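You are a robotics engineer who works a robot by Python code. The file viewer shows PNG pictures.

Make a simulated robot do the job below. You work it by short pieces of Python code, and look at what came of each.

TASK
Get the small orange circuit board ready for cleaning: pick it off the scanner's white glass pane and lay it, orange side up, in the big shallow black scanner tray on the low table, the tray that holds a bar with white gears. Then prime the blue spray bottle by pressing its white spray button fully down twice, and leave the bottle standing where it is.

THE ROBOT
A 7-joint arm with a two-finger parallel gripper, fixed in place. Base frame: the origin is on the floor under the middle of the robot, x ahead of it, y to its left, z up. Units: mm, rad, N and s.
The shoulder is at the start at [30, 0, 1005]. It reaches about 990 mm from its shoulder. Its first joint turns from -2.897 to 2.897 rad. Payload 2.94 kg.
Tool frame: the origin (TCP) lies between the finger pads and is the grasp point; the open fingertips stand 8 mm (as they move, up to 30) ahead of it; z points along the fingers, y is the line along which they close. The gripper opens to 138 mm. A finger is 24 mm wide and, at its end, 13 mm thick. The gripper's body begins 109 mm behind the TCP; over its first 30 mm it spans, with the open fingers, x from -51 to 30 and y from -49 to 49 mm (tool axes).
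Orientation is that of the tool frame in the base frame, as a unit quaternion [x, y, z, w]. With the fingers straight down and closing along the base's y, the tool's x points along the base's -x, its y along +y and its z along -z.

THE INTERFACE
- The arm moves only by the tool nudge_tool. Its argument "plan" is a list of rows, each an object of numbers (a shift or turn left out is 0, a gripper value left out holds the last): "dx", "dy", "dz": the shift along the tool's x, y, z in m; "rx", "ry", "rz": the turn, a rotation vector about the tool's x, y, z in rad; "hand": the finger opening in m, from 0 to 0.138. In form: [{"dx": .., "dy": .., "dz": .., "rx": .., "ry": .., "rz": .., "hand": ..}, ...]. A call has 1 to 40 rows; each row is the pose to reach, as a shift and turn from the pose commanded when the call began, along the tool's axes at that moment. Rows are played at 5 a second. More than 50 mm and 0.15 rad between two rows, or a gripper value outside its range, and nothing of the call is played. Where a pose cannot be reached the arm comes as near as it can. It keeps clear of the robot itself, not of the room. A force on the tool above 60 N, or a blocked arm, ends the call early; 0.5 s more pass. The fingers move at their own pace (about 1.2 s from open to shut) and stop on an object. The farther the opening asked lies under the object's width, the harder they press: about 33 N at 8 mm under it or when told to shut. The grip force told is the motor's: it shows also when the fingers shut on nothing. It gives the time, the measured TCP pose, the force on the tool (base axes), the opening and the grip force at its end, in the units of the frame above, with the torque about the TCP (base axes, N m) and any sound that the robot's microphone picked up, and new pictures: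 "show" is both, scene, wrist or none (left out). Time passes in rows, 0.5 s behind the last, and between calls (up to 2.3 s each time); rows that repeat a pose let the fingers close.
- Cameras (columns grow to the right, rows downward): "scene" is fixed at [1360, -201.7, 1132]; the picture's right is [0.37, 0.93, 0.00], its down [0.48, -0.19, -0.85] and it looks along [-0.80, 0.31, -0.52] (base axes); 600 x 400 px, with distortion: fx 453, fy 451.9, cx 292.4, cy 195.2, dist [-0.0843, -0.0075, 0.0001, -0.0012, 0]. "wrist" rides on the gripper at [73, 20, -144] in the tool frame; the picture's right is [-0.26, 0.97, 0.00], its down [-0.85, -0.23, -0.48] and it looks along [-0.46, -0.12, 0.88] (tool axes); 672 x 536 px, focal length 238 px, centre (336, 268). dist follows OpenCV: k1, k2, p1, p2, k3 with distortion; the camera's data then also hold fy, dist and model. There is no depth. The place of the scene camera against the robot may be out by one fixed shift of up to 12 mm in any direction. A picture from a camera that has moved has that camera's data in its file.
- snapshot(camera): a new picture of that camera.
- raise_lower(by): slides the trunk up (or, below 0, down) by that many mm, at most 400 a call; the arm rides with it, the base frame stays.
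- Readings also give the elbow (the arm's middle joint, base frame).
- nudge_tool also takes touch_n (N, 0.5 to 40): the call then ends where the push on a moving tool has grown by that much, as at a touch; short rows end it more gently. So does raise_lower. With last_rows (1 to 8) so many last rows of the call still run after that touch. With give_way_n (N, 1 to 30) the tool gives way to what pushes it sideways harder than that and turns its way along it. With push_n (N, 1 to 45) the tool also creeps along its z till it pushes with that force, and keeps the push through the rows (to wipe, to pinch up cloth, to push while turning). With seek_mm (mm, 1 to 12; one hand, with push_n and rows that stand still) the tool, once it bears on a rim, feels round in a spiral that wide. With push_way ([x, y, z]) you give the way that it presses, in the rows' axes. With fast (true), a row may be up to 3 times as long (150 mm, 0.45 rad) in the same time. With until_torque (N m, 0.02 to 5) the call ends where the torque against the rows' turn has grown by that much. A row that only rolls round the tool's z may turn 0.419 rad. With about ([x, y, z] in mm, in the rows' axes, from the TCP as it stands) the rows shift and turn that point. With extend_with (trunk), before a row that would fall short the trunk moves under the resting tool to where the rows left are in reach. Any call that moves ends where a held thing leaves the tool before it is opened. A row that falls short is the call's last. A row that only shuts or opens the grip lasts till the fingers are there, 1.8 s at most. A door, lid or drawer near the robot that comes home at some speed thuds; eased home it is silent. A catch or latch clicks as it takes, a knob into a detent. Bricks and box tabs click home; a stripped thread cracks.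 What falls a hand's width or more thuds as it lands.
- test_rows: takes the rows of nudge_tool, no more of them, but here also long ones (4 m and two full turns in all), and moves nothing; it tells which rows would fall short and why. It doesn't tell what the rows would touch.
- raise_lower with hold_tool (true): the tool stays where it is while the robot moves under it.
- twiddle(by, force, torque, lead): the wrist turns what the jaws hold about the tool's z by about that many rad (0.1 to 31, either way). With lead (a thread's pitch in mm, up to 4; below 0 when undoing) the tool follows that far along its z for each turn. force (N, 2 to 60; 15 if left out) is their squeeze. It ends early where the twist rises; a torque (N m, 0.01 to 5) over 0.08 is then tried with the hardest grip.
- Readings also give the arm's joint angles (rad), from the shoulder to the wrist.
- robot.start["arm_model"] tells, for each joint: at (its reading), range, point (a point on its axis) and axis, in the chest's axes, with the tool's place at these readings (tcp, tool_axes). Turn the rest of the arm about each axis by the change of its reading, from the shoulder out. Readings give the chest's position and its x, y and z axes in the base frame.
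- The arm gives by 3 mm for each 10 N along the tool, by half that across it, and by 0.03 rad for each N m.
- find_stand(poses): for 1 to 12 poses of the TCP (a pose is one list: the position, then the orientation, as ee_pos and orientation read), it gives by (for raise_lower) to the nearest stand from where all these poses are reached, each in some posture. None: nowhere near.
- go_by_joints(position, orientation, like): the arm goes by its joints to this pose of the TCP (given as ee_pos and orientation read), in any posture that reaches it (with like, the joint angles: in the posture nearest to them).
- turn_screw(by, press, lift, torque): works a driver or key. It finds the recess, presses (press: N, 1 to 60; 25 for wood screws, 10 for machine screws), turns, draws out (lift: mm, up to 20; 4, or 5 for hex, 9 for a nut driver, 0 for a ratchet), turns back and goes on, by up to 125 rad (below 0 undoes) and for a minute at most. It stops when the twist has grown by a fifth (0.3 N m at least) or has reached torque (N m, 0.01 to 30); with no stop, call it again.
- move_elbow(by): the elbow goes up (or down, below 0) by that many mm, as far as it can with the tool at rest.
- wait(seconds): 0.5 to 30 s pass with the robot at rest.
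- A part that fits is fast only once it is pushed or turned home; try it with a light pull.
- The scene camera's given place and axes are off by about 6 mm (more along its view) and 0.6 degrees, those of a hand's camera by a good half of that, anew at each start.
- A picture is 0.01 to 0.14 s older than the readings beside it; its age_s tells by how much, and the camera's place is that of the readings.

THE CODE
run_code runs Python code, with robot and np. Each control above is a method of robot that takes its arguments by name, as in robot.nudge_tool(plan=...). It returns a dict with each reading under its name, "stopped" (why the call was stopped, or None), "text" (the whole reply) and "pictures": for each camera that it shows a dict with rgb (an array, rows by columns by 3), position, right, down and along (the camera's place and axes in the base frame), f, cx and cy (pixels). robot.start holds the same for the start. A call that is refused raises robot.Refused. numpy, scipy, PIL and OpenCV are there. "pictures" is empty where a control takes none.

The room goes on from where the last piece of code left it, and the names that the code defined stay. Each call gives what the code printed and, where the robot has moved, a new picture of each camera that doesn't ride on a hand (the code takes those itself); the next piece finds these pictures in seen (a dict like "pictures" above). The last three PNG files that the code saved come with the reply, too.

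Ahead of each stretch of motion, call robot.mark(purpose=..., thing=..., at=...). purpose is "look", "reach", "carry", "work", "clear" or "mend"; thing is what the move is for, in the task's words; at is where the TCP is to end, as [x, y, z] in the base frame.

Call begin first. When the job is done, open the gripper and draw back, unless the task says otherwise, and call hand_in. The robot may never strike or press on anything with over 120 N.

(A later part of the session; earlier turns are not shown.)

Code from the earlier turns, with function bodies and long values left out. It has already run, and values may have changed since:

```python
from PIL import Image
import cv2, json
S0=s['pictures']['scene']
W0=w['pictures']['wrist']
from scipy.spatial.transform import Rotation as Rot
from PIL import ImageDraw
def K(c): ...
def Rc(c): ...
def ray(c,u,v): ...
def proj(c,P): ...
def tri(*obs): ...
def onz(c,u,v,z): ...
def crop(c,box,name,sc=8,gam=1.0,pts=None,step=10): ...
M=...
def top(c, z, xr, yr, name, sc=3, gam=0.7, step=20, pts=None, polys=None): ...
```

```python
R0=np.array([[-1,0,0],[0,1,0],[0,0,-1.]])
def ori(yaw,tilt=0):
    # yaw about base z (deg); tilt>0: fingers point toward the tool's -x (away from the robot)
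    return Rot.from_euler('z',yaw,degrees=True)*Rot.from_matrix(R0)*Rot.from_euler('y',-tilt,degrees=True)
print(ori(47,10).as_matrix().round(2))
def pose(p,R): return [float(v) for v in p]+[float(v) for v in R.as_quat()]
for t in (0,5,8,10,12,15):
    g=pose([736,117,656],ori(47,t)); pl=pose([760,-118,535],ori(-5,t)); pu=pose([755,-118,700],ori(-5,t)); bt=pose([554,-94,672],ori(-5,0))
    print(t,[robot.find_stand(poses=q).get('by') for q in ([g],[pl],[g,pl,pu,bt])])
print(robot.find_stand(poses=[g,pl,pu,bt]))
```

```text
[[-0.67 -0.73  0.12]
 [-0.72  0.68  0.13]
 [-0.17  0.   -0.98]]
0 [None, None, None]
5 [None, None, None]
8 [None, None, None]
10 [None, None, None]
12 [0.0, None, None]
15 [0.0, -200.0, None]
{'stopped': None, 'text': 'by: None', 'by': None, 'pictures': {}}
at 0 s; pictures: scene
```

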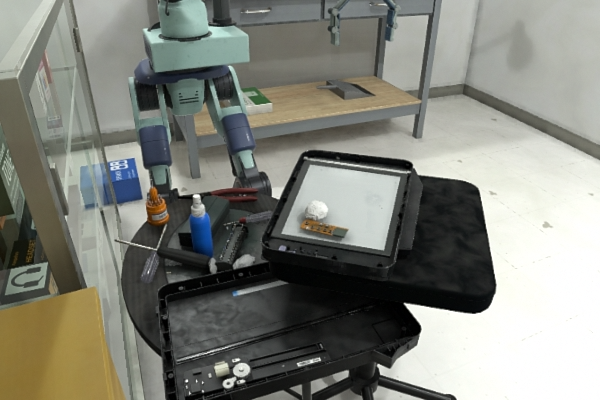

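```python
from scipy.optimize import least_squares
AM=robot.start['arm_model']
def fk(q,zc=1005.):
    R=np.eye(3);t=np.zeros(3);pts=[]
    for i in range(7):
        a=np.array(AM['axis'][i]);a=a/np.linalg.norm(a);p=np.array(AM['point'][i])
        Ri=Rot.from_rotvec(a*(q[i]-AM['at'][i])).as_matrix()
        pts.append(R@p+t)
        t=R@(p-Ri@p)+t;R=R@Ri
    off=np.array([0,0,zc])
    return R@np.array(AM['tcp'])+t+off,R@np.array(AM['tool_axes']).T,np.array(pts)+off
rg=np.array(AM['range'])
def ik(p,R,zc=1005.,q0=None):
    q0=np.array(AM['at'] if q0 is None else q0)
    def f(q):
        P,RR,_=fk(q,zc);return np.r_[P-p,300*Rot.from_matrix(RR.T@R.as_matrix()).as_rotvec(),0.05*(q-q0)]
    s=least_squares(f,q0,bounds=(rg[:,0],rg[:,1]));return s.x.round(2),round(float(np.linalg.norm(s.fun[:6])),1)
for t in (0,5,8,10,12,15,18):
    for zc in (1005,900,830):
        print(t,zc,ik([736,117,656],ori(47,t),zc),ik([755,-118,535],ori(-5,t),zc))
```

```text
0 1005 (array([-0.19,  1.59, -0.27,  0.19,  0.28,  1.36, -0.68]), 4.8) (array([ 0.13,  1.75, -0.35,  0.19,  0.38,  1.13, -0.11]), 35.9)
0 900 (array([-0.19,  1.44, -0.27,  0.19,  0.27,  1.51, -0.68]), 2.1) (array([ 0.13,  1.61, -0.34,  0.19,  0.35,  1.31, -0.11]), 20.2)
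0 830 (array([-0.2 ,  1.34, -0.33,  0.19,  0.32,  1.6 , -0.69]), 6.7) (array([ 0.13,  1.51, -0.32,  0.19,  0.32,  1.41, -0.11]), 16.0)
5 1005 (array([-0.09,  1.41,  0.2 ,  0.56, -0.16,  1.11, -0.64]), 0.0) (array([ 0.13,  1.76, -0.31,  0.19,  0.34,  1.07, -0.11]), 19.1)
5 900 (array([-0.08,  1.24,  0.2 ,  0.61, -0.14,  1.23, -0.63]), 0.0) (array([ 0.14,  1.61, -0.29,  0.19,  0.3 ,  1.25, -0.11]), 2.8)
5 830 (array([-0.1 ,  1.18,  0.18,  0.52, -0.12,  1.38, -0.64]), 0.0) (array([ 0.18,  1.44,  0.07,  0.34, -0.06,  1.28, -0.07]), 0.0)
8 1005 (array([-0.05,  1.35,  0.24,  0.7 , -0.17,  1.  , -0.64]), 0.0) (array([ 0.15,  1.76, -0.17,  0.19,  0.2 ,  1.03, -0.1 ]), 9.1)
8 900 (array([-0.05,  1.18,  0.24,  0.74, -0.15,  1.13, -0.64]), 0.0) (array([ 0.19,  1.45,  0.08,  0.53, -0.08,  1.03, -0.06]), 0.0)
8 830 (array([-0.06,  1.11,  0.22,  0.68, -0.12,  1.26, -0.64]), 0.0) (array([ 0.19,  1.3 ,  0.08,  0.62, -0.07,  1.08, -0.06]), 0.0)
10 1005 (array([-0.02,  1.32,  0.27,  0.77, -0.18,  0.93, -0.65]), 0.0) (array([ 0.15,  1.77, -0.21,  0.19,  0.25,  1.01, -0.11]), 2.5)
10 900 (array([-0.02,  1.15,  0.27,  0.81, -0.15,  1.06, -0.64]), 0.0) (array([ 0.19,  1.39,  0.09,  0.66, -0.09,  0.93, -0.05]), 0.0)
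10 830 (array([-0.03,  1.07,  0.25,  0.75, -0.12,  1.19, -0.65]), 0.0) (array([ 0.2 ,  1.25,  0.08,  0.73, -0.07,  0.99, -0.05]), 0.0)
12 1005 (array([ 0.01,  1.3 ,  0.31,  0.83, -0.2 ,  0.87, -0.65]), 0.0) (array([ 0.19,  1.65,  0.09,  0.43, -0.09,  0.85, -0.07]), 0.0)
12 900 (array([ 0.01,  1.12,  0.29,  0.88, -0.15,  1.  , -0.65]), 0.0) (array([ 0.2 ,  1.35,  0.1 ,  0.75, -0.1 ,  0.84, -0.05]), 0.0)
12 830 (array([-0.01,  1.04,  0.27,  0.82, -0.11,  1.13, -0.65]), 0.0) (array([ 0.2 ,  1.21,  0.09,  0.82, -0.08,  0.91, -0.05]), 0.0)
15 1005 (array([ 0.05,  1.27,  0.35,  0.92, -0.21,  0.79, -0.66]), 0.0) (array([ 0.21,  1.56,  0.11,  0.63, -0.13,  0.69, -0.05]), 0.0)
15 900 (array([ 0.05,  1.09,  0.34,  0.96, -0.15,  0.92, -0.66]), 0.0) (array([ 0.22,  1.3 ,  0.12,  0.87, -0.12,  0.72, -0.03]), 0.0)
15 830 (array([ 0.04,  1.  ,  0.31,  0.92, -0.11,  1.04, -0.67]), 0.0) (array([ 0.22,  1.16,  0.1 ,  0.93, -0.1 ,  0.79, -0.04]), 0.0)
18 1005 (array([ 0.1 ,  1.26,  0.41,  0.99, -0.24,  0.71, -0.67]), 0.0) (array([ 0.22,  1.51,  0.14,  0.77, -0.17,  0.56, -0.02]), 0.0)
18 900 (array([ 0.1 ,  1.07,  0.39,  1.03, -0.16,  0.84, -0.67]), 0.0) (array([ 0.23,  1.26,  0.14,  0.98, -0.16,  0.61, -0.01]), 0.0)
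18 830 (array([ 0.08,  0.98,  0.35,  1.  , -0.1 ,  0.96, -0.68]), 0.0) (array([ 0.23,  1.12,  0.12,  1.03, -0.12,  0.68, -0.02]), 0.0)
at 0 s; pictures: none, as the robot has not moved
```

```python
cur={'p':np.array(robot.start['ee_pos']),'R':Rot.from_quat(robot.start['orientation'])}
def row(p,R,hand=None,base=None):
    b=base or cur
    d=b['R'].inv().apply(np.array(p,float)-b['p'])/1000; r=(b['R'].inv()*R).as_rotvec()
    o=dict(dx=float(d[0]),dy=float(d[1]),dz=float(d[2]),rx=float(r[0]),ry=float(r[1]),rz=float(r[2]))
    if hand is not None:o['hand']=float(hand)/1000
    return o
for t in (6,8,10,12,15):
    r=robot.test_rows(plan=[row([725,105,740],ori(47,t)),row([736,117,656],ori(47,t)),row([730,110,720],ori(47,t)),row([740,-118,700],ori(-5,t)),row([750,-118,535],ori(-5,t))])
    print(t,r['text'])
for t in (10,12,14,16,18):
    print(t,[[robot.find_stand(poses=[pose([x,-125,z],ori(-8,t))])['by'] for z in (535,620,700)] for x in (735,745,755)])
```

```text
6 would fall short: row 5 (row 5: the arm is stretched; short by 52.0 mm and 0.0 rad; the last pose is in reach with the trunk moved by -100.0 mm; with extend_with the robot looks for a place from which the rows are in reach)
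8 would fall short: row 5 (row 5: the arm is stretched; short by 21.0 mm and 0.0 rad; the last pose is in reach with the trunk moved by -50.0 mm; with extend_with the robot looks for a place from which the rows are in reach)
10 every row is in reach
12 every row is in reach
15 every row is in reach
10 [[-200.0, -100.0, 0.0], [None, None, None], [None, None, None]]
12 [[-200.0, -100.0, 0.0], [-200.0, -100.0, 0.0], [None, None, None]]
14 [[-200.0, -100.0, 0.0], [-200.0, -100.0, 0.0], [-200.0, -100.0, 0.0]]
16 [[-200.0, -100.0, 0.0], [-200.0, -100.0, 0.0], [-200.0, -100.0, 0.0]]
18 [[-200.0, -100.0, 0.0], [-200.0, -100.0, 0.0], [-200.0, -100.0, 0.0]]
at 0 s; pictures: scene
```

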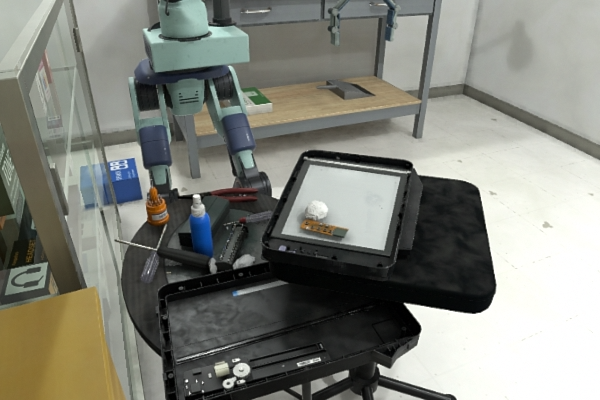

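```python
from scipy.spatial.transform import Slerp
from scipy.special import comb
cur['hand']=138.
def bez(P,s):
    P=np.array(P,float);n=len(P)-1
    return sum(comb(n,i)*np.outer((1-s)**(n-i)*s**i,P[i]) for i in range(n+1))
def path(ctrl,R,hand=None,vmax=42,wmax=0.13,nmin=2,rs=(0,1)):
    P=[cur['p']]+[np.array(c,float) for c in ctrl]
    ss=np.linspace(0,1,400);B=bez(P,ss);L=np.r_[0,np.cumsum(np.linalg.norm(np.diff(B,axis=0),axis=1))]
    ang=(cur['R'].inv()*R).magnitude()
    n=int(max(nmin,np.ceil(1.5*L[-1]/vmax),np.ceil(1.5*ang/wmax/(rs[1]-rs[0]))))
    sl=Slerp([0,1],Rot.concatenate([cur['R'],R]));out=[]
    for i in range(1,n+1):
        x=i/n;e=3*x*x-2*x**3
        p=bez(P,np.array([np.interp(e*L[-1],L,ss) if L[-1]>1e-6 else e]))[0]
        xr=np.clip((x-rs[0])/(rs[1]-rs[0]),0,1);er=min(1,3*xr*xr-2*xr**3)
        out.append((p,sl(er),None if hand is None else cur['hand']+(hand-cur['hand'])*min(1,x*1.25)))
    return out
def rep(r):
    print({k:v for k,v in r.items() if k not in('pictures','text','chest axes')})
def play(wp,**kw):
    r=robot.nudge_tool(plan=[row(*w) for w in wp],**kw)
    if r['stopped'] is None and 'push_n' not in kw:
        cur['p']=np.array(wp[-1][0],float);cur['R']=wp[-1][1]
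    else:
        cur['p']=np.array(r['ee_pos']);cur['R']=Rot.from_quat(r['orientation'])
    if wp[-1][2] is not None:cur['hand']=wp[-1][2]
    rep(r);print('err',(np.array(r['ee_pos'])-wp[-1][0]).round(1),(wp[-1][1].inv()*Rot.from_quat(r['orientation'])).as_rotvec().round(4))
    return r
Rg=ori(47,10);G=np.array([735.6,116.8,657.7]);pre=G-70*Rg.apply([0,0,1])
wp=path([G-200*Rg.apply([0,0,1]),pre],Rg,56)
print(len(wp),robot.test_rows(plan=[row(*w) for w in wp])['text'])
robot.mark(purpose='reach',thing='small orange circuit board',at=G.tolist())
r1=play(wp,show='both');W1=r1['pictures']['wrist'];S1=r1['pictures']['scene']
Image.fromarray(W1['rgb']).resize((1344,1072),Image.LANCZOS).save('w.png')
crop(S1,(250,110,400,270),'a.png',7,0.8)
top(W1,634,(620,840),(0,220),'c.png',5)
```

```text
18 every row is in reach
{'stopped': None, 't': 4.0, 'ee_pos': [727.8, 109.5, 727.5], 'orientation': [-0.395, 0.915, 0.035, 0.078], 'wrist_force': [-0.8, -0.5, -1.3], 'wrist_torque': [0.03, -0.02, 0.0], 'grip_width': 55.9, 'grasp_force': 0.1, 'joint angles': [-0.019, 1.159, 0.223, 0.888, -0.112, 0.977, -0.663], 'elbow': [374.2, 15.4, 1117.3], "joints allow a turn about the tool's z of": [4.014, -2.618], 'trunk travel left (down, up)': [-226.0, 228.0], 'chest position': [-0.2, 1.1, 1005.1]}
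err [0.5 1.6 0.9] [-0.0015  0.0034  0.0054]
at 4 s; pictures: scene, w.png, a.png, c.png
```

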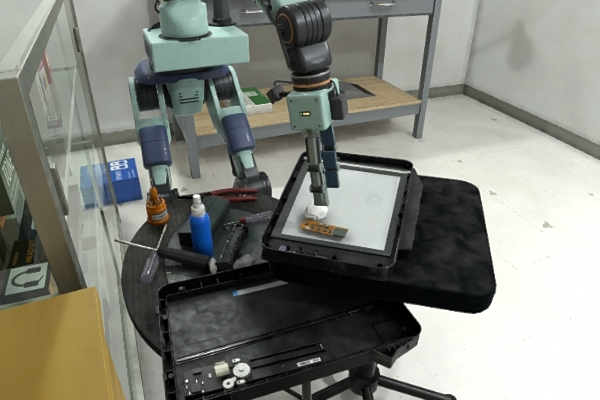

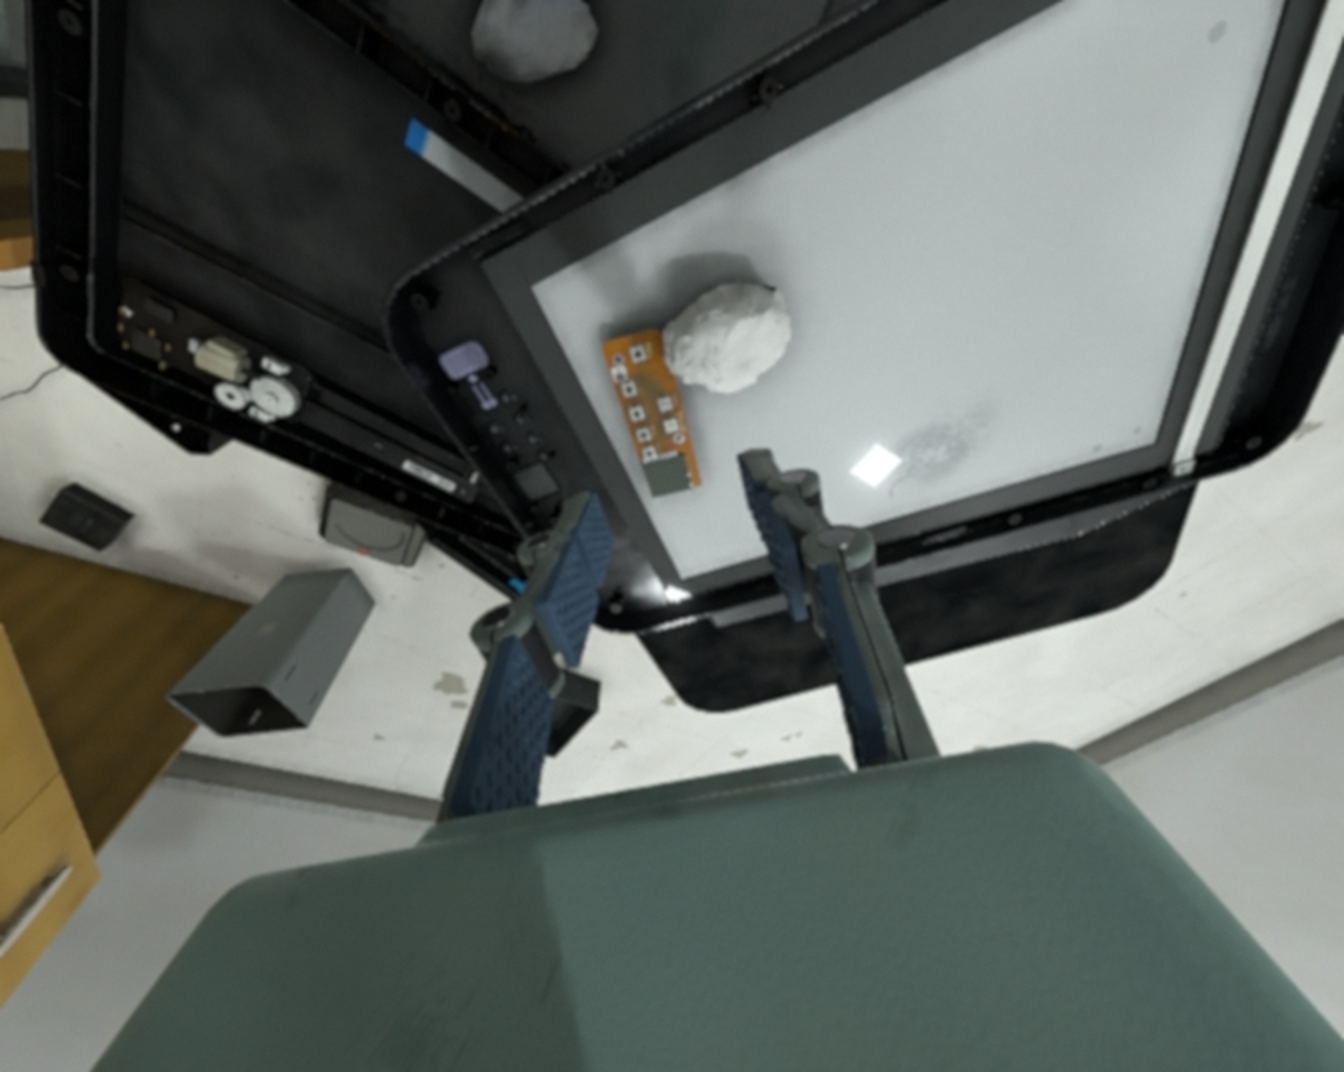

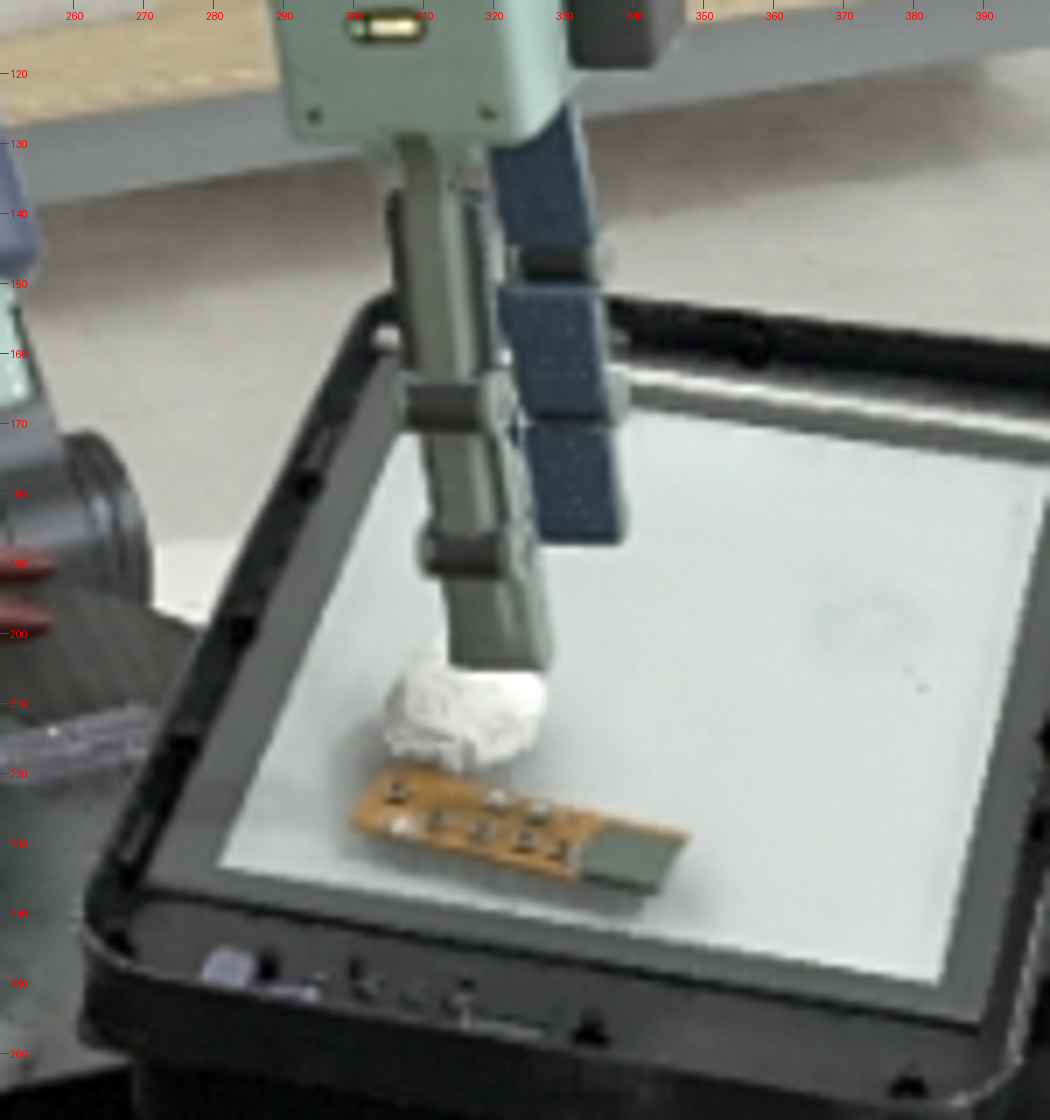

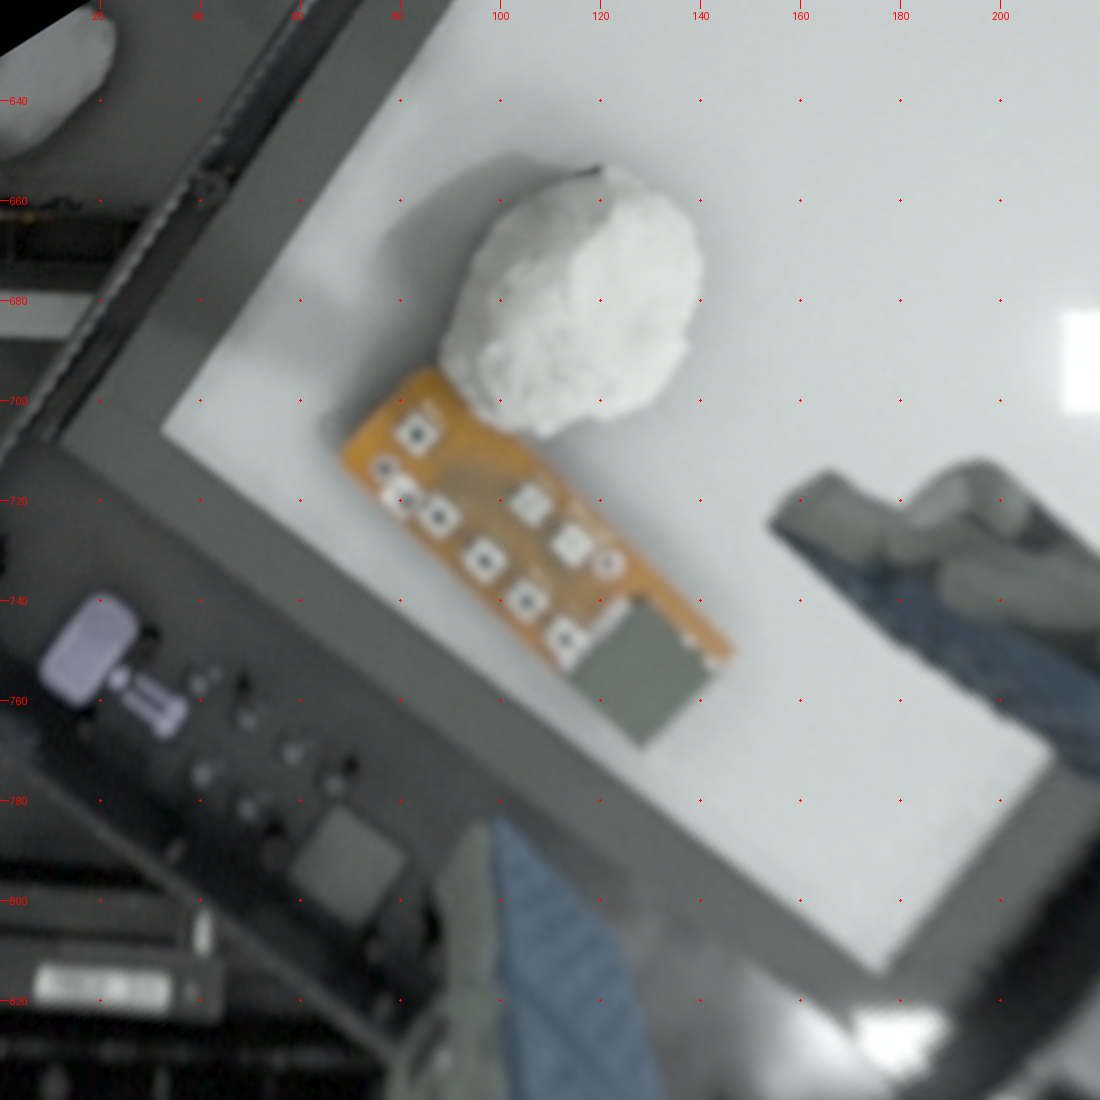

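```python
def tool2base(r,P): return Rot.from_quat(r['orientation']).apply(np.array(P,float))+np.array(r['ee_pos'])
def tips(w,z): return [[sx*12,sy*(w/2+t),z] for sx in(-1,1) for sy in (-1,1) for t in (0,13)]
crop(W1,(255,130,405,300),'a.png',7,0.8,pts=proj(W1,tool2base(r1,tips(56,28))))
crop(S1,(300,170,360,245),'b.png',14,0.8,pts=proj(S1,tool2base(r1,tips(56,28))))
crop(S0,(320,15,405,55),'c.png',14,0.8,pts=proj(S0,tool2base(robot.start,tips(138,8))))
```

```text
at 4 s; pictures: a.png, b.png, c.png
```

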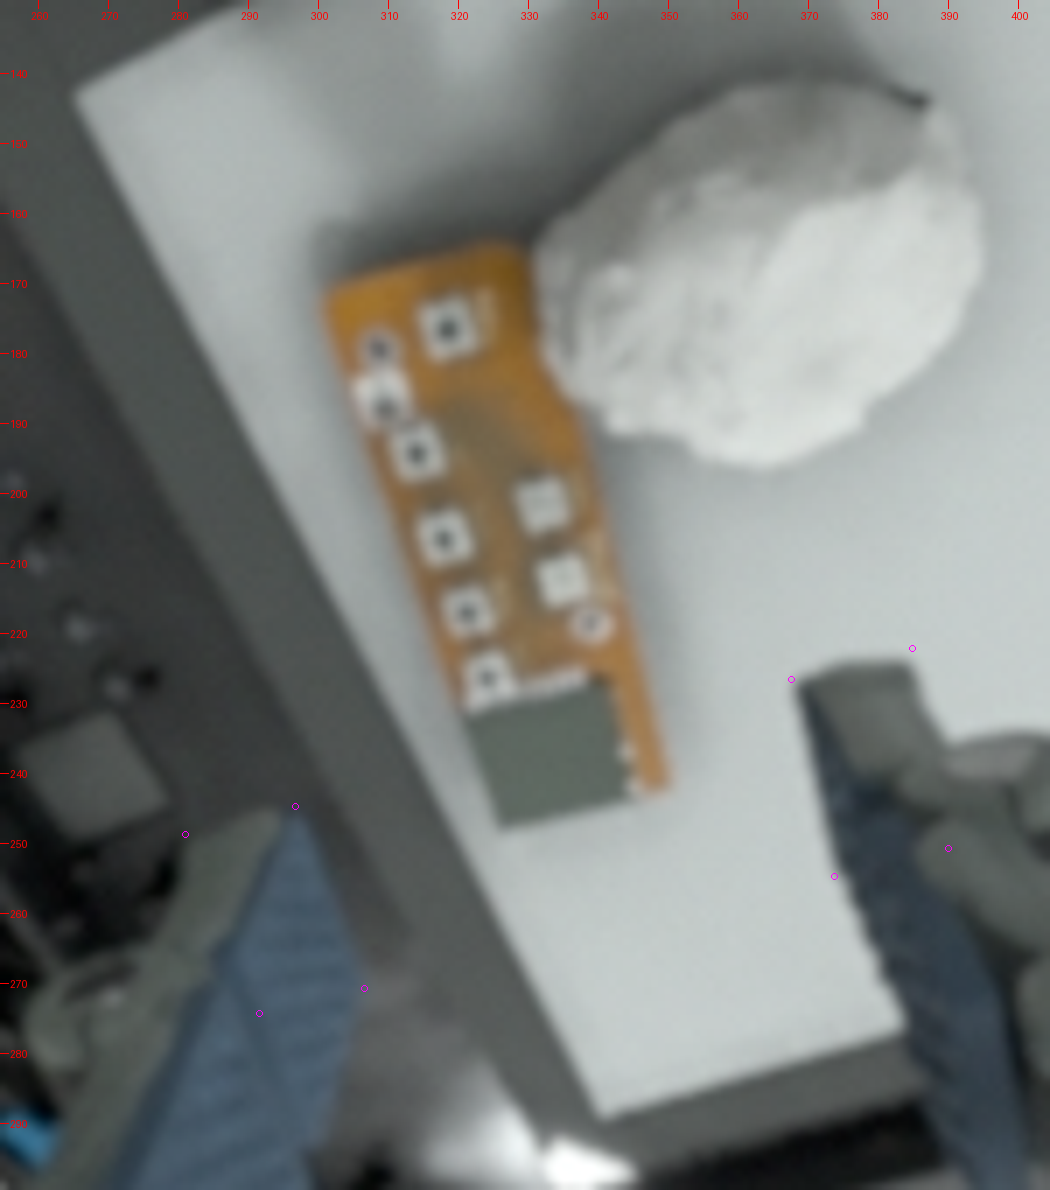

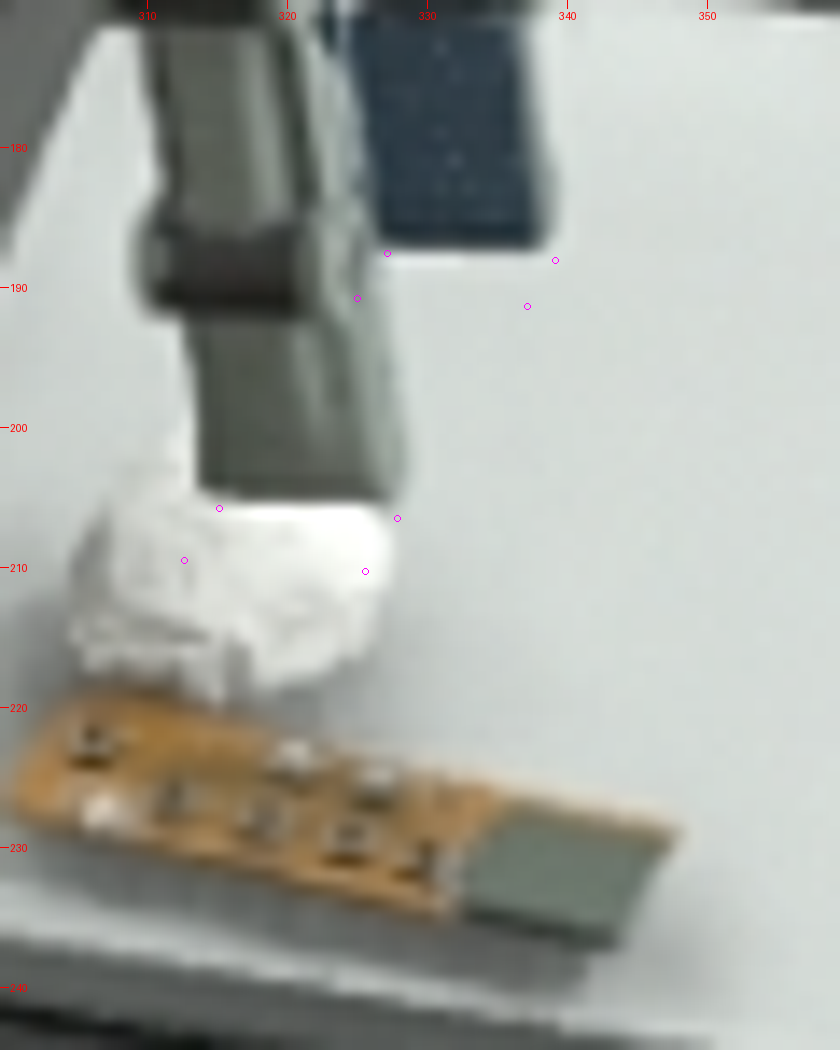

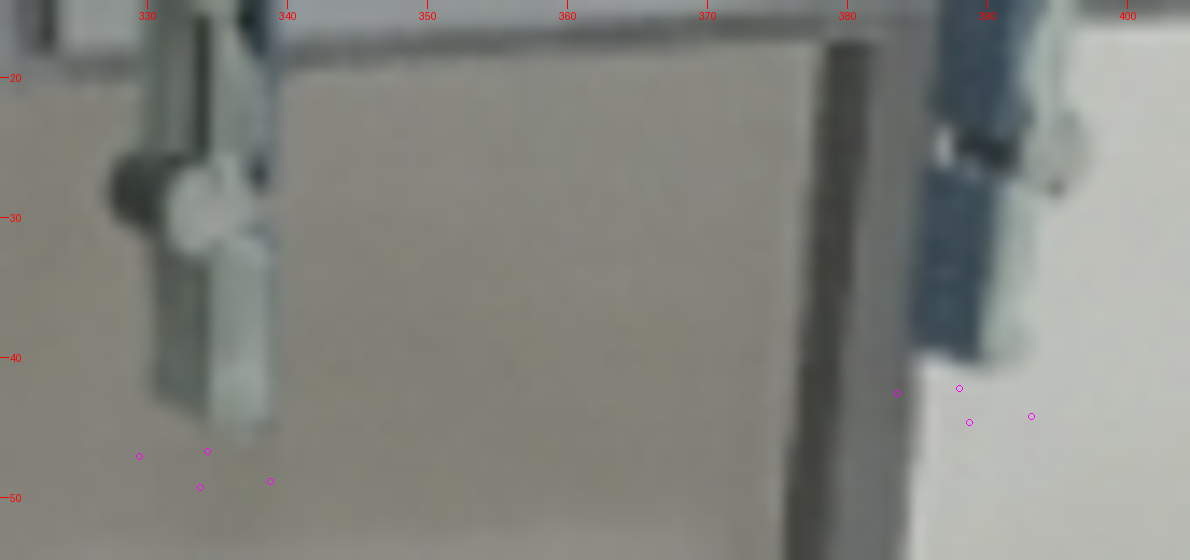

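```python
crop(W1,(40,30,280,260),'a.png',5,0.55)
crop(W1,(520,0,660,250),'b.png',5,0.8)
crop(W0,(210,200,470,310),'c.png',5,0.8,pts=proj(W0,tool2base(robot.start,tips(138,8))))
```

```text
at 4 s; pictures: a.png, b.png, c.png
```

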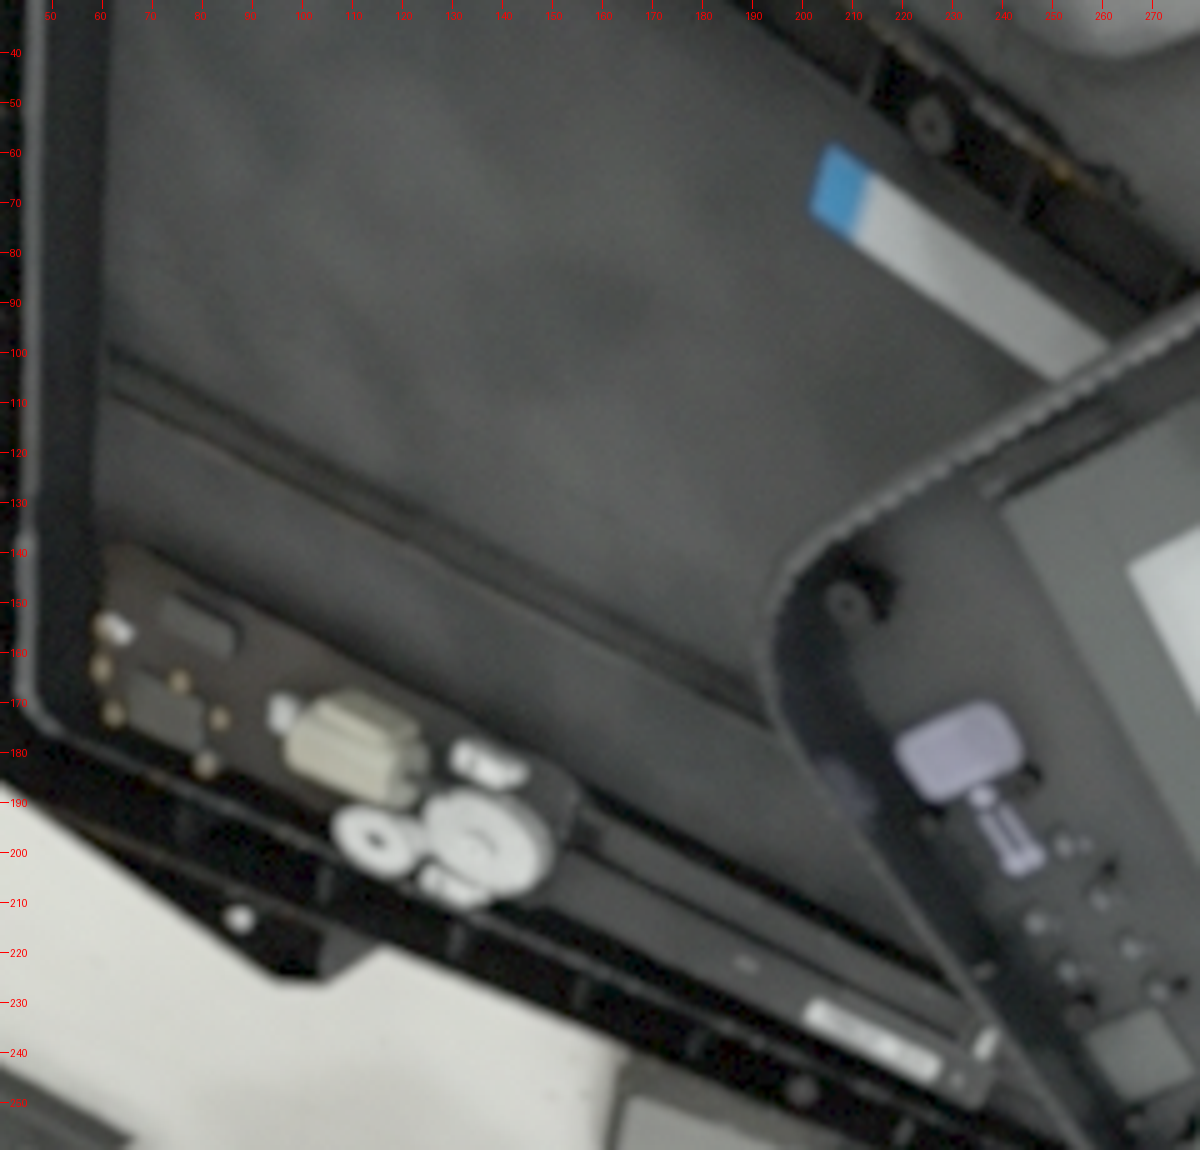

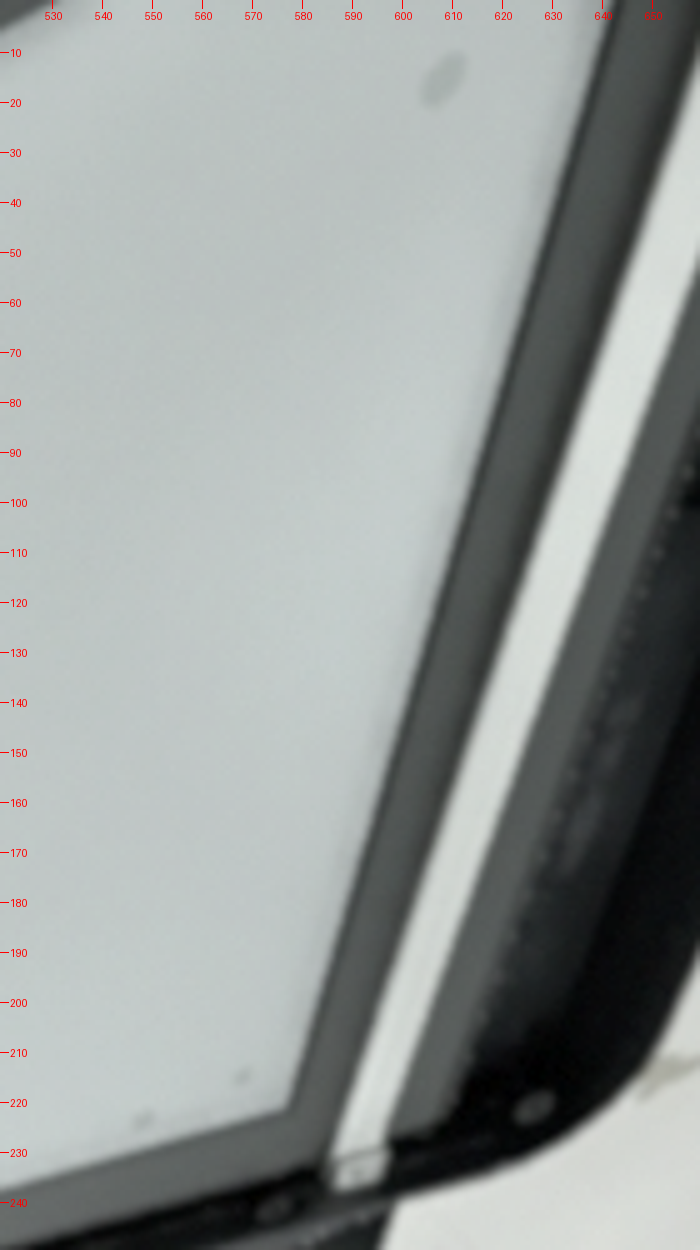

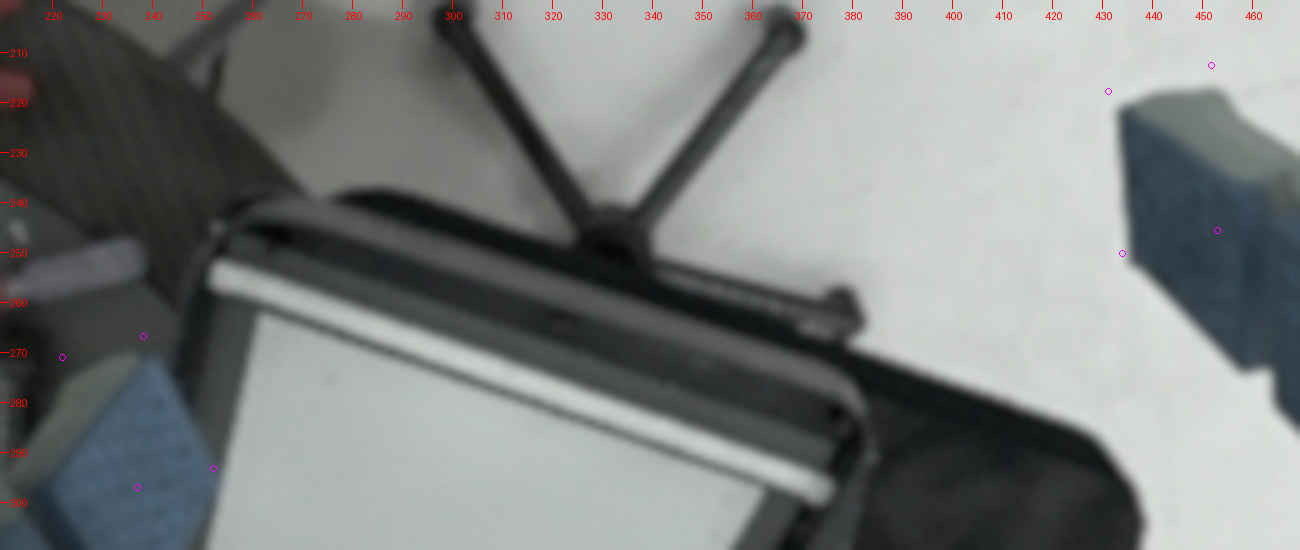

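```python
cams={'S':(S0,None),'W0':(W0,robot.start),'W1':(W1,r1)}
OBS={
'pane1':{'S':(309.3,164),'W0':(261,262)},
'pane2':{'S':(400,176.5),'W0':(362.8,297),'W1':(577.3,221.3)},
'pane3':{'S':(383.5,250.3),'W0':(313.3,380.5),'W1':(340.2,289.4)},
'pane4':{'S':(280.7,233.2),'W0':(239,361.7),'W1':(264.8,143.2)},
'spot':{'S':(321,169.5),'W0':(275.3,275.5),'W1':(608,15.5)},
'purple':{'S':(282,247.5),'W0':(242,375),'W1':(231,180)},
'b_far':{'S':(348.3,228.7),'W0':(290.5,366.3),'W1':(350.5,242.2)},
'lcd_near':{'S':(343.7,235.8),'W1':(325.8,248.2)},
'lcd_l':{'S':(332,233.7),'W1':(321,231.2)},
'b_left':{'S':(299.5,227.3),'W0':(253.7,362.5),'W1':(300,171)},
'sw1':{'S':(306.2,222.2),'W1':(318.5,176.5)},
'sw3':{'S':(318.3,227.5),'W1':(317.8,206.5)},
'sw4':{'S':(324.4,229),'W1':(321.2,217)},
'gear':{'S':(241,369.3),'W0':(233,385.3),'W1':(136.3,198.5)},
'gear2':{'S':(227.8,383),'W1':(114.7,197.7)},
'blue':{'S':(234.7,292.8),'W1':(207.7,68)},
'boss':{'S':(240.4,274),'W1':(225.7,54.5)},
'label':{'S':(308.5,361.3),'W1':(214,237.3)},
'dot':{'S':(282.8,365.3),'W1':(188.8,222.3)},
'button':{'S':(196,196),'W0':(150,334.5)},
'red':{'S':(242,220),'W0':(207.5,258)},
'plier1':{'S':(257,190),'W0':(214,198.5)},'plier2':{'S':(256.5,198.5),'W0':(216.5,217)},'sd_tip':{'S':(166,224),'W0':(135,257.5)},'iron':{'S':(115,240),'W0':(103,294)}}
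TOBS=[('S',robot.start,(-12,69,0),(389.5,40.8)),('S',robot.start,(12,69,0),(384.5,39.3)),('S',robot.start,(-12,-69,0),(339,45.3)),
('S',r1,(-12,28,1),(337.8,187.5)),('S',r1,(12,28,1),(326.3,187)),
('W1',r1,(12,28,1),(368,227)),('W1',r1,(12,-28,1),(297,245)),('W1',r1,(-12,-28,1),(306.5,270)),
('W0',robot.start,(12,-69,0),(239.7,270)),('W0',robot.start,(-12,-69,0),(253.5,295)),('W0',robot.start,(12,69,0),(433,221.3)),('W0',robot.start,(-12,69,0),(435.5,251.5))]
def corr(c,r,x):
    c=dict(c)
    if r is None: dp=x[0:3];dR=Rot.from_rotvec(x[3:6])
    else:
        T=Rot.from_quat(r['orientation']);dp=T.apply(x[6:9]);dR=Rot.from_rotvec(T.apply(x[9:12]))
    c['position']=c['position']+dp
    for k in('right','down','along'):c[k]=dR.apply(np.array(c[k]))
    return c
def BA():
    names=list(OBS);P0=np.array([tri(*[(cams[k][0],*uv) for k,uv in OBS[n].items()])[0] for n in names])
    def f(x):
        C={k:corr(c,r,x) for k,(c,r) in cams.items()};P=x[15:].reshape(-1,3)
        res=[x[0:3]/7,x[3:6]/0.008,x[6:9]/2.5,x[9:12]/0.005,(x[12:15]-[8,29,30])/1.0]
        for n,p in zip(names,P):
            for k,uv in OBS[n].items():res.append((proj(C[k],p)[0]-uv)/0.6)
        for k,r,(a,b,i),uv in TOBS:res.append((proj(C[k],tool2base(r,[a*.96,b,x[12+i]]))[0]-uv)/0.8)
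        return np.concatenate(res)
    s=least_squares(f,np.r_[np.zeros(12),8,29,30,P0.ravel()],loss='soft_l1',x_scale='jac')
    x=s.x;sd=np.sqrt(np.diag(np.linalg.inv(s.jac.T@s.jac)))
    print(x[:15].round(4),'rms',np.sqrt((s.fun**2).mean()).round(2))
    PP=dict(zip(names,x[15:].reshape(-1,3)))
    for n,e in zip(names,sd[15:].reshape(-1,3)):print(n,PP[n].round(1),e.round(1))
    return x[:15],PP
np.set_printoptions(suppress=True)
X,PP=BA()
```

```text
[ 3.6546 -7.1218 -6.3013  0.002  -0.002  -0.0024  0.1112 -0.5189 -0.7261
 -0.0005  0.0075 -0.001   6.9519 30.1383 30.    ] rms 0.93
pane1 [466.4 193.4 617.4] [1.3 1.3 2. ]
pane2 [599.6 366.7 616.3] [0.8 1.2 1.8]
pane3 [826.3 183.2 616.8] [1.1 1.  1.8]
pane4 [709.5  28.7 618. ] [0.7 0.8 1.9]
spot [502.5 208.2 616.6] [1.  1.  1.6]
purple [755.2  13.7 620.5] [0.9 0.8 1.9]
b_far [752.6 149.5 625. ] [0.8 0.8 1.8]
lcd_near [772.6 128.7 627.6] [0.9 0.9 1.9]
lcd_l [756.9 113.3 626.3] [0.9 0.8 1.8]
b_left [713.1  65.8 624.3] [0.7 0.7 1.9]
sw1 [707.3  82.3 628.3] [0.7 0.7 2. ]
sw3 [733.   96.  629.2] [0.8 0.7 1.9]
sw4 [741.3 104.7 628.9] [0.8 0.8 1.9]
gear [ 899.4 -111.   513. ] [1.5 1.4 2.3]
gear2 [ 915.  -137.5  510.2] [1.6 1.5 2.2]
blue [702.8 -68.4 492. ] [0.9 1.4 2.6]
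boss [678.3 -47.8 514.9] [0.9 1.3 2.5]
label [916.6  -1.1 501.9] [1.5 1.2 2.3]
dot [908.6 -42.7 501.9] [1.5 1.2 2.3]
button [556.3 -99.7 642.5] [1.6 1.7 2. ]
red [468.   14.5 498.2] [1.7 2.3 2.5]
plier1 [341.2  97.6 494.3] [1.6 2.4 2.9]
plier2 [380.4  82.3 493.4] [1.6 2.  2.7]
sd_tip [ 418.8 -160.9  497.7] [1.8 2.4 2.7]
iron [ 480.6 -279.2  524.6] [1.9 2.5 2.7]
at 4 s; pictures: none, as the robot has not moved
```

```python
Sc=corr(S0,None,X);W1c=corr(W1,r1,X)
yaw=46.6;u=np.array([np.cos(np.radians(yaw)),np.sin(np.radians(yaw)),0]);v=np.array([-u[1],u[0],0])
C=np.array([732.9,107.7,624.5]);uo=10
rect=lambda c,a0,a1,b0,b1:[c+a*u+b*v for a,b in((a0,b0),(a1,b0),(a1,b1),(a0,b1))]
pl=[rect(C,-43.3,43.3,-14.5,14.5),rect(C,uo-12,uo+12,23,36),rect(C,uo-12,uo+12,-23,-36)]
top(W1c,624.5,(640,820),(20,200),'a.png',6,polys=pl)
top(Sc,624.5,(640,820),(20,200),'b.png',6,polys=pl)
top(W1c,492,(600,960),(-260,100),'c.png',3,0.5)
```

```text
at 4 s; pictures: a.png, b.png, c.png
```

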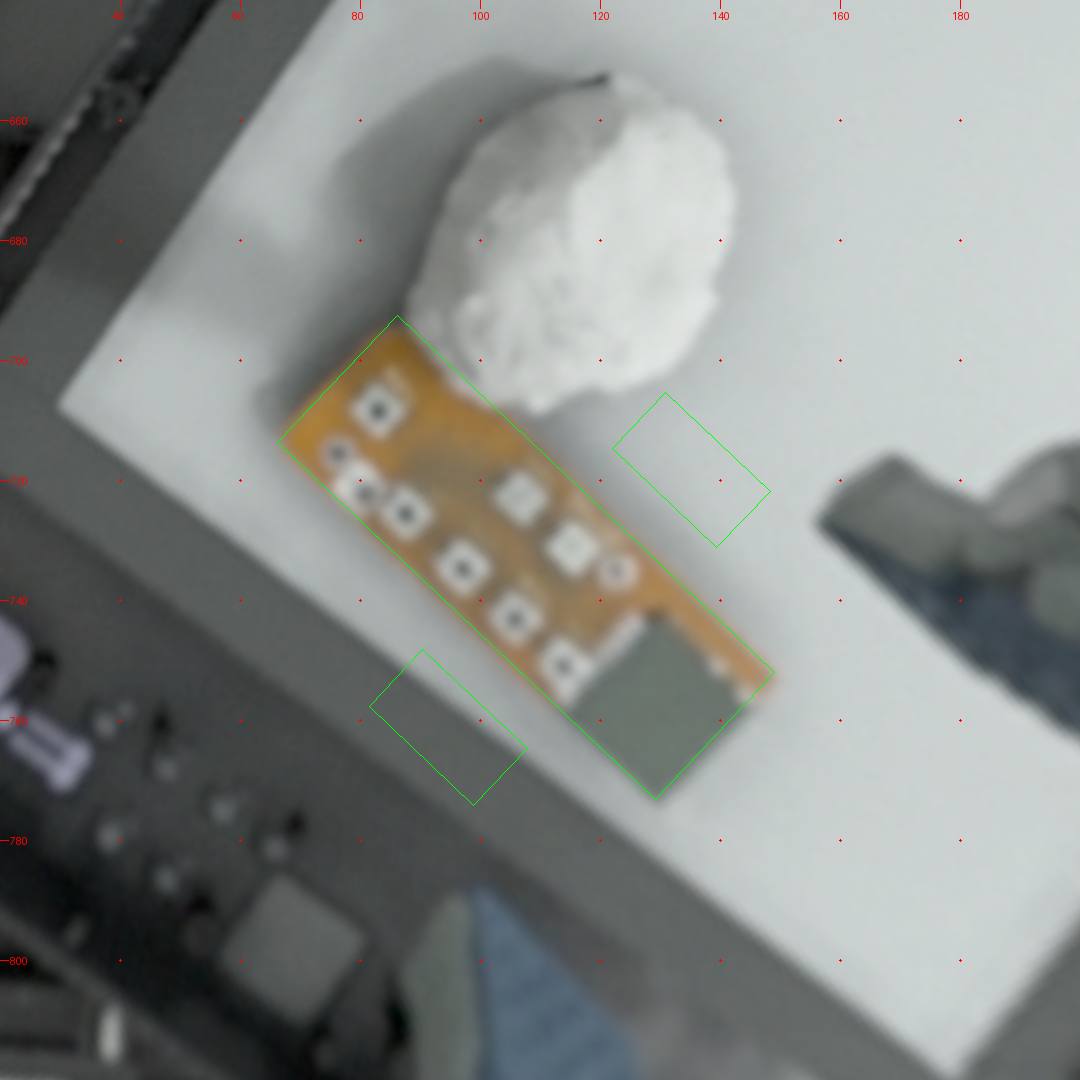

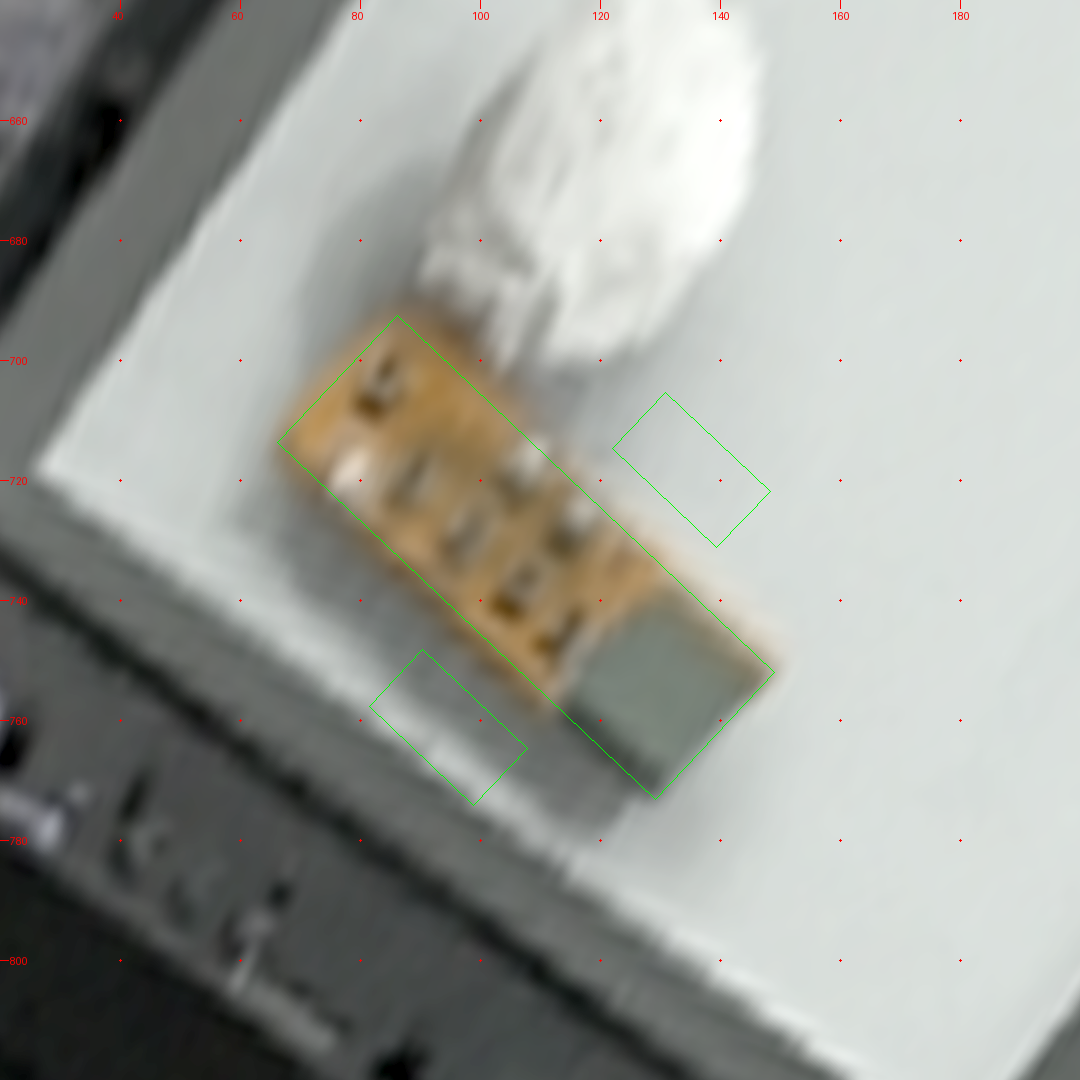

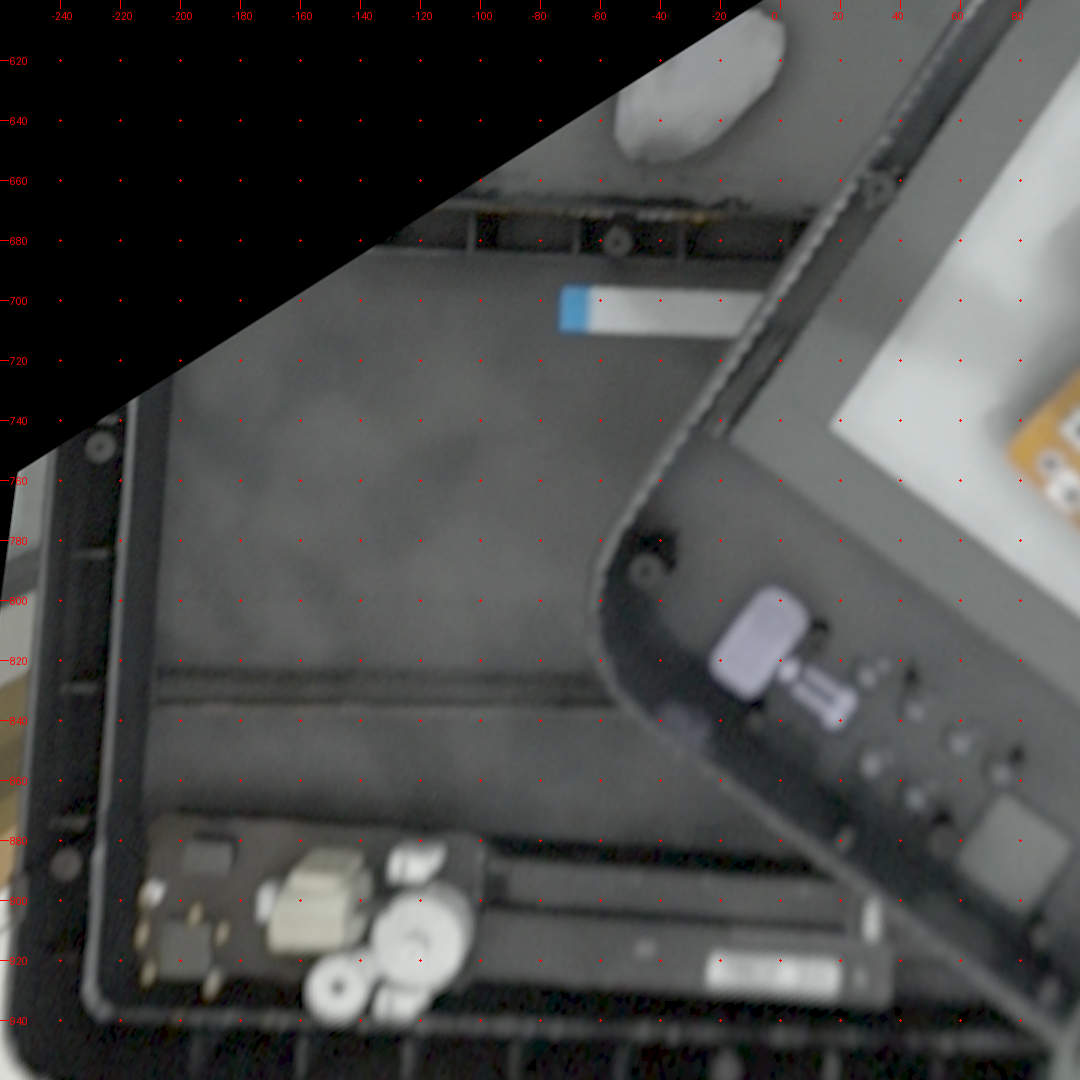

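```python
def sync(r): cur['p']=np.array(r['ee_pos']);cur['R']=Rot.from_quat(r['orientation'])
sync(r1)
Rg=ori(46.6,10);uo=14
tip=C+uo*u;tip[2]=617+2.1+0.8
G=tip-30*Rg.apply([0,0,1]);print(G)
robot.mark(purpose='reach',thing='small orange circuit board',at=G.round(1).tolist())
wp=path([G+[0,0,60],G+[0,0,12]],Rg,44,vmax=22)
r2=play(wp,show='both');W2=r2['pictures']['wrist'];S2=r2['pictures']['scene']
crop(W2,(240,150,440,340),'a.png',6,0.8,pts=proj(corr(W2,r2,X),[PP[k] for k in('b_far','lcd_near','lcd_l','b_left','sw1','sw3','sw4','pane3','pane4')]))
crop(S2,(290,190,370,260),'b.png',14,0.8)
```

```text
[738.93988033 114.08699437 649.44423259]
{'stopped': None, 't': 5.6, 'ee_pos': [739.9, 114.7, 660.7], 'orientation': [-0.396, 0.914, 0.034, 0.08], 'wrist_force': [0.4, 0.4, 0.6], 'wrist_torque': [0.0, 0.01, 0.0], 'grip_width': 43.5, 'grasp_force': 0.0, 'joint angles': [-0.042, 1.325, 0.216, 0.745, -0.117, 0.949, -0.675], 'elbow': [384.6, 21.8, 1060.8], "joints allow a turn about the tool's z of": [4.014, -2.443], 'trunk travel left (down, up)': [-226.0, 228.0], 'chest position': [-0.1, 1.1, 1005.0]}
err [ 1.   0.6 -0.7] [ 0.0005  0.0004 -0.0044]
at 6 s; pictures: scene, a.png, b.png
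```

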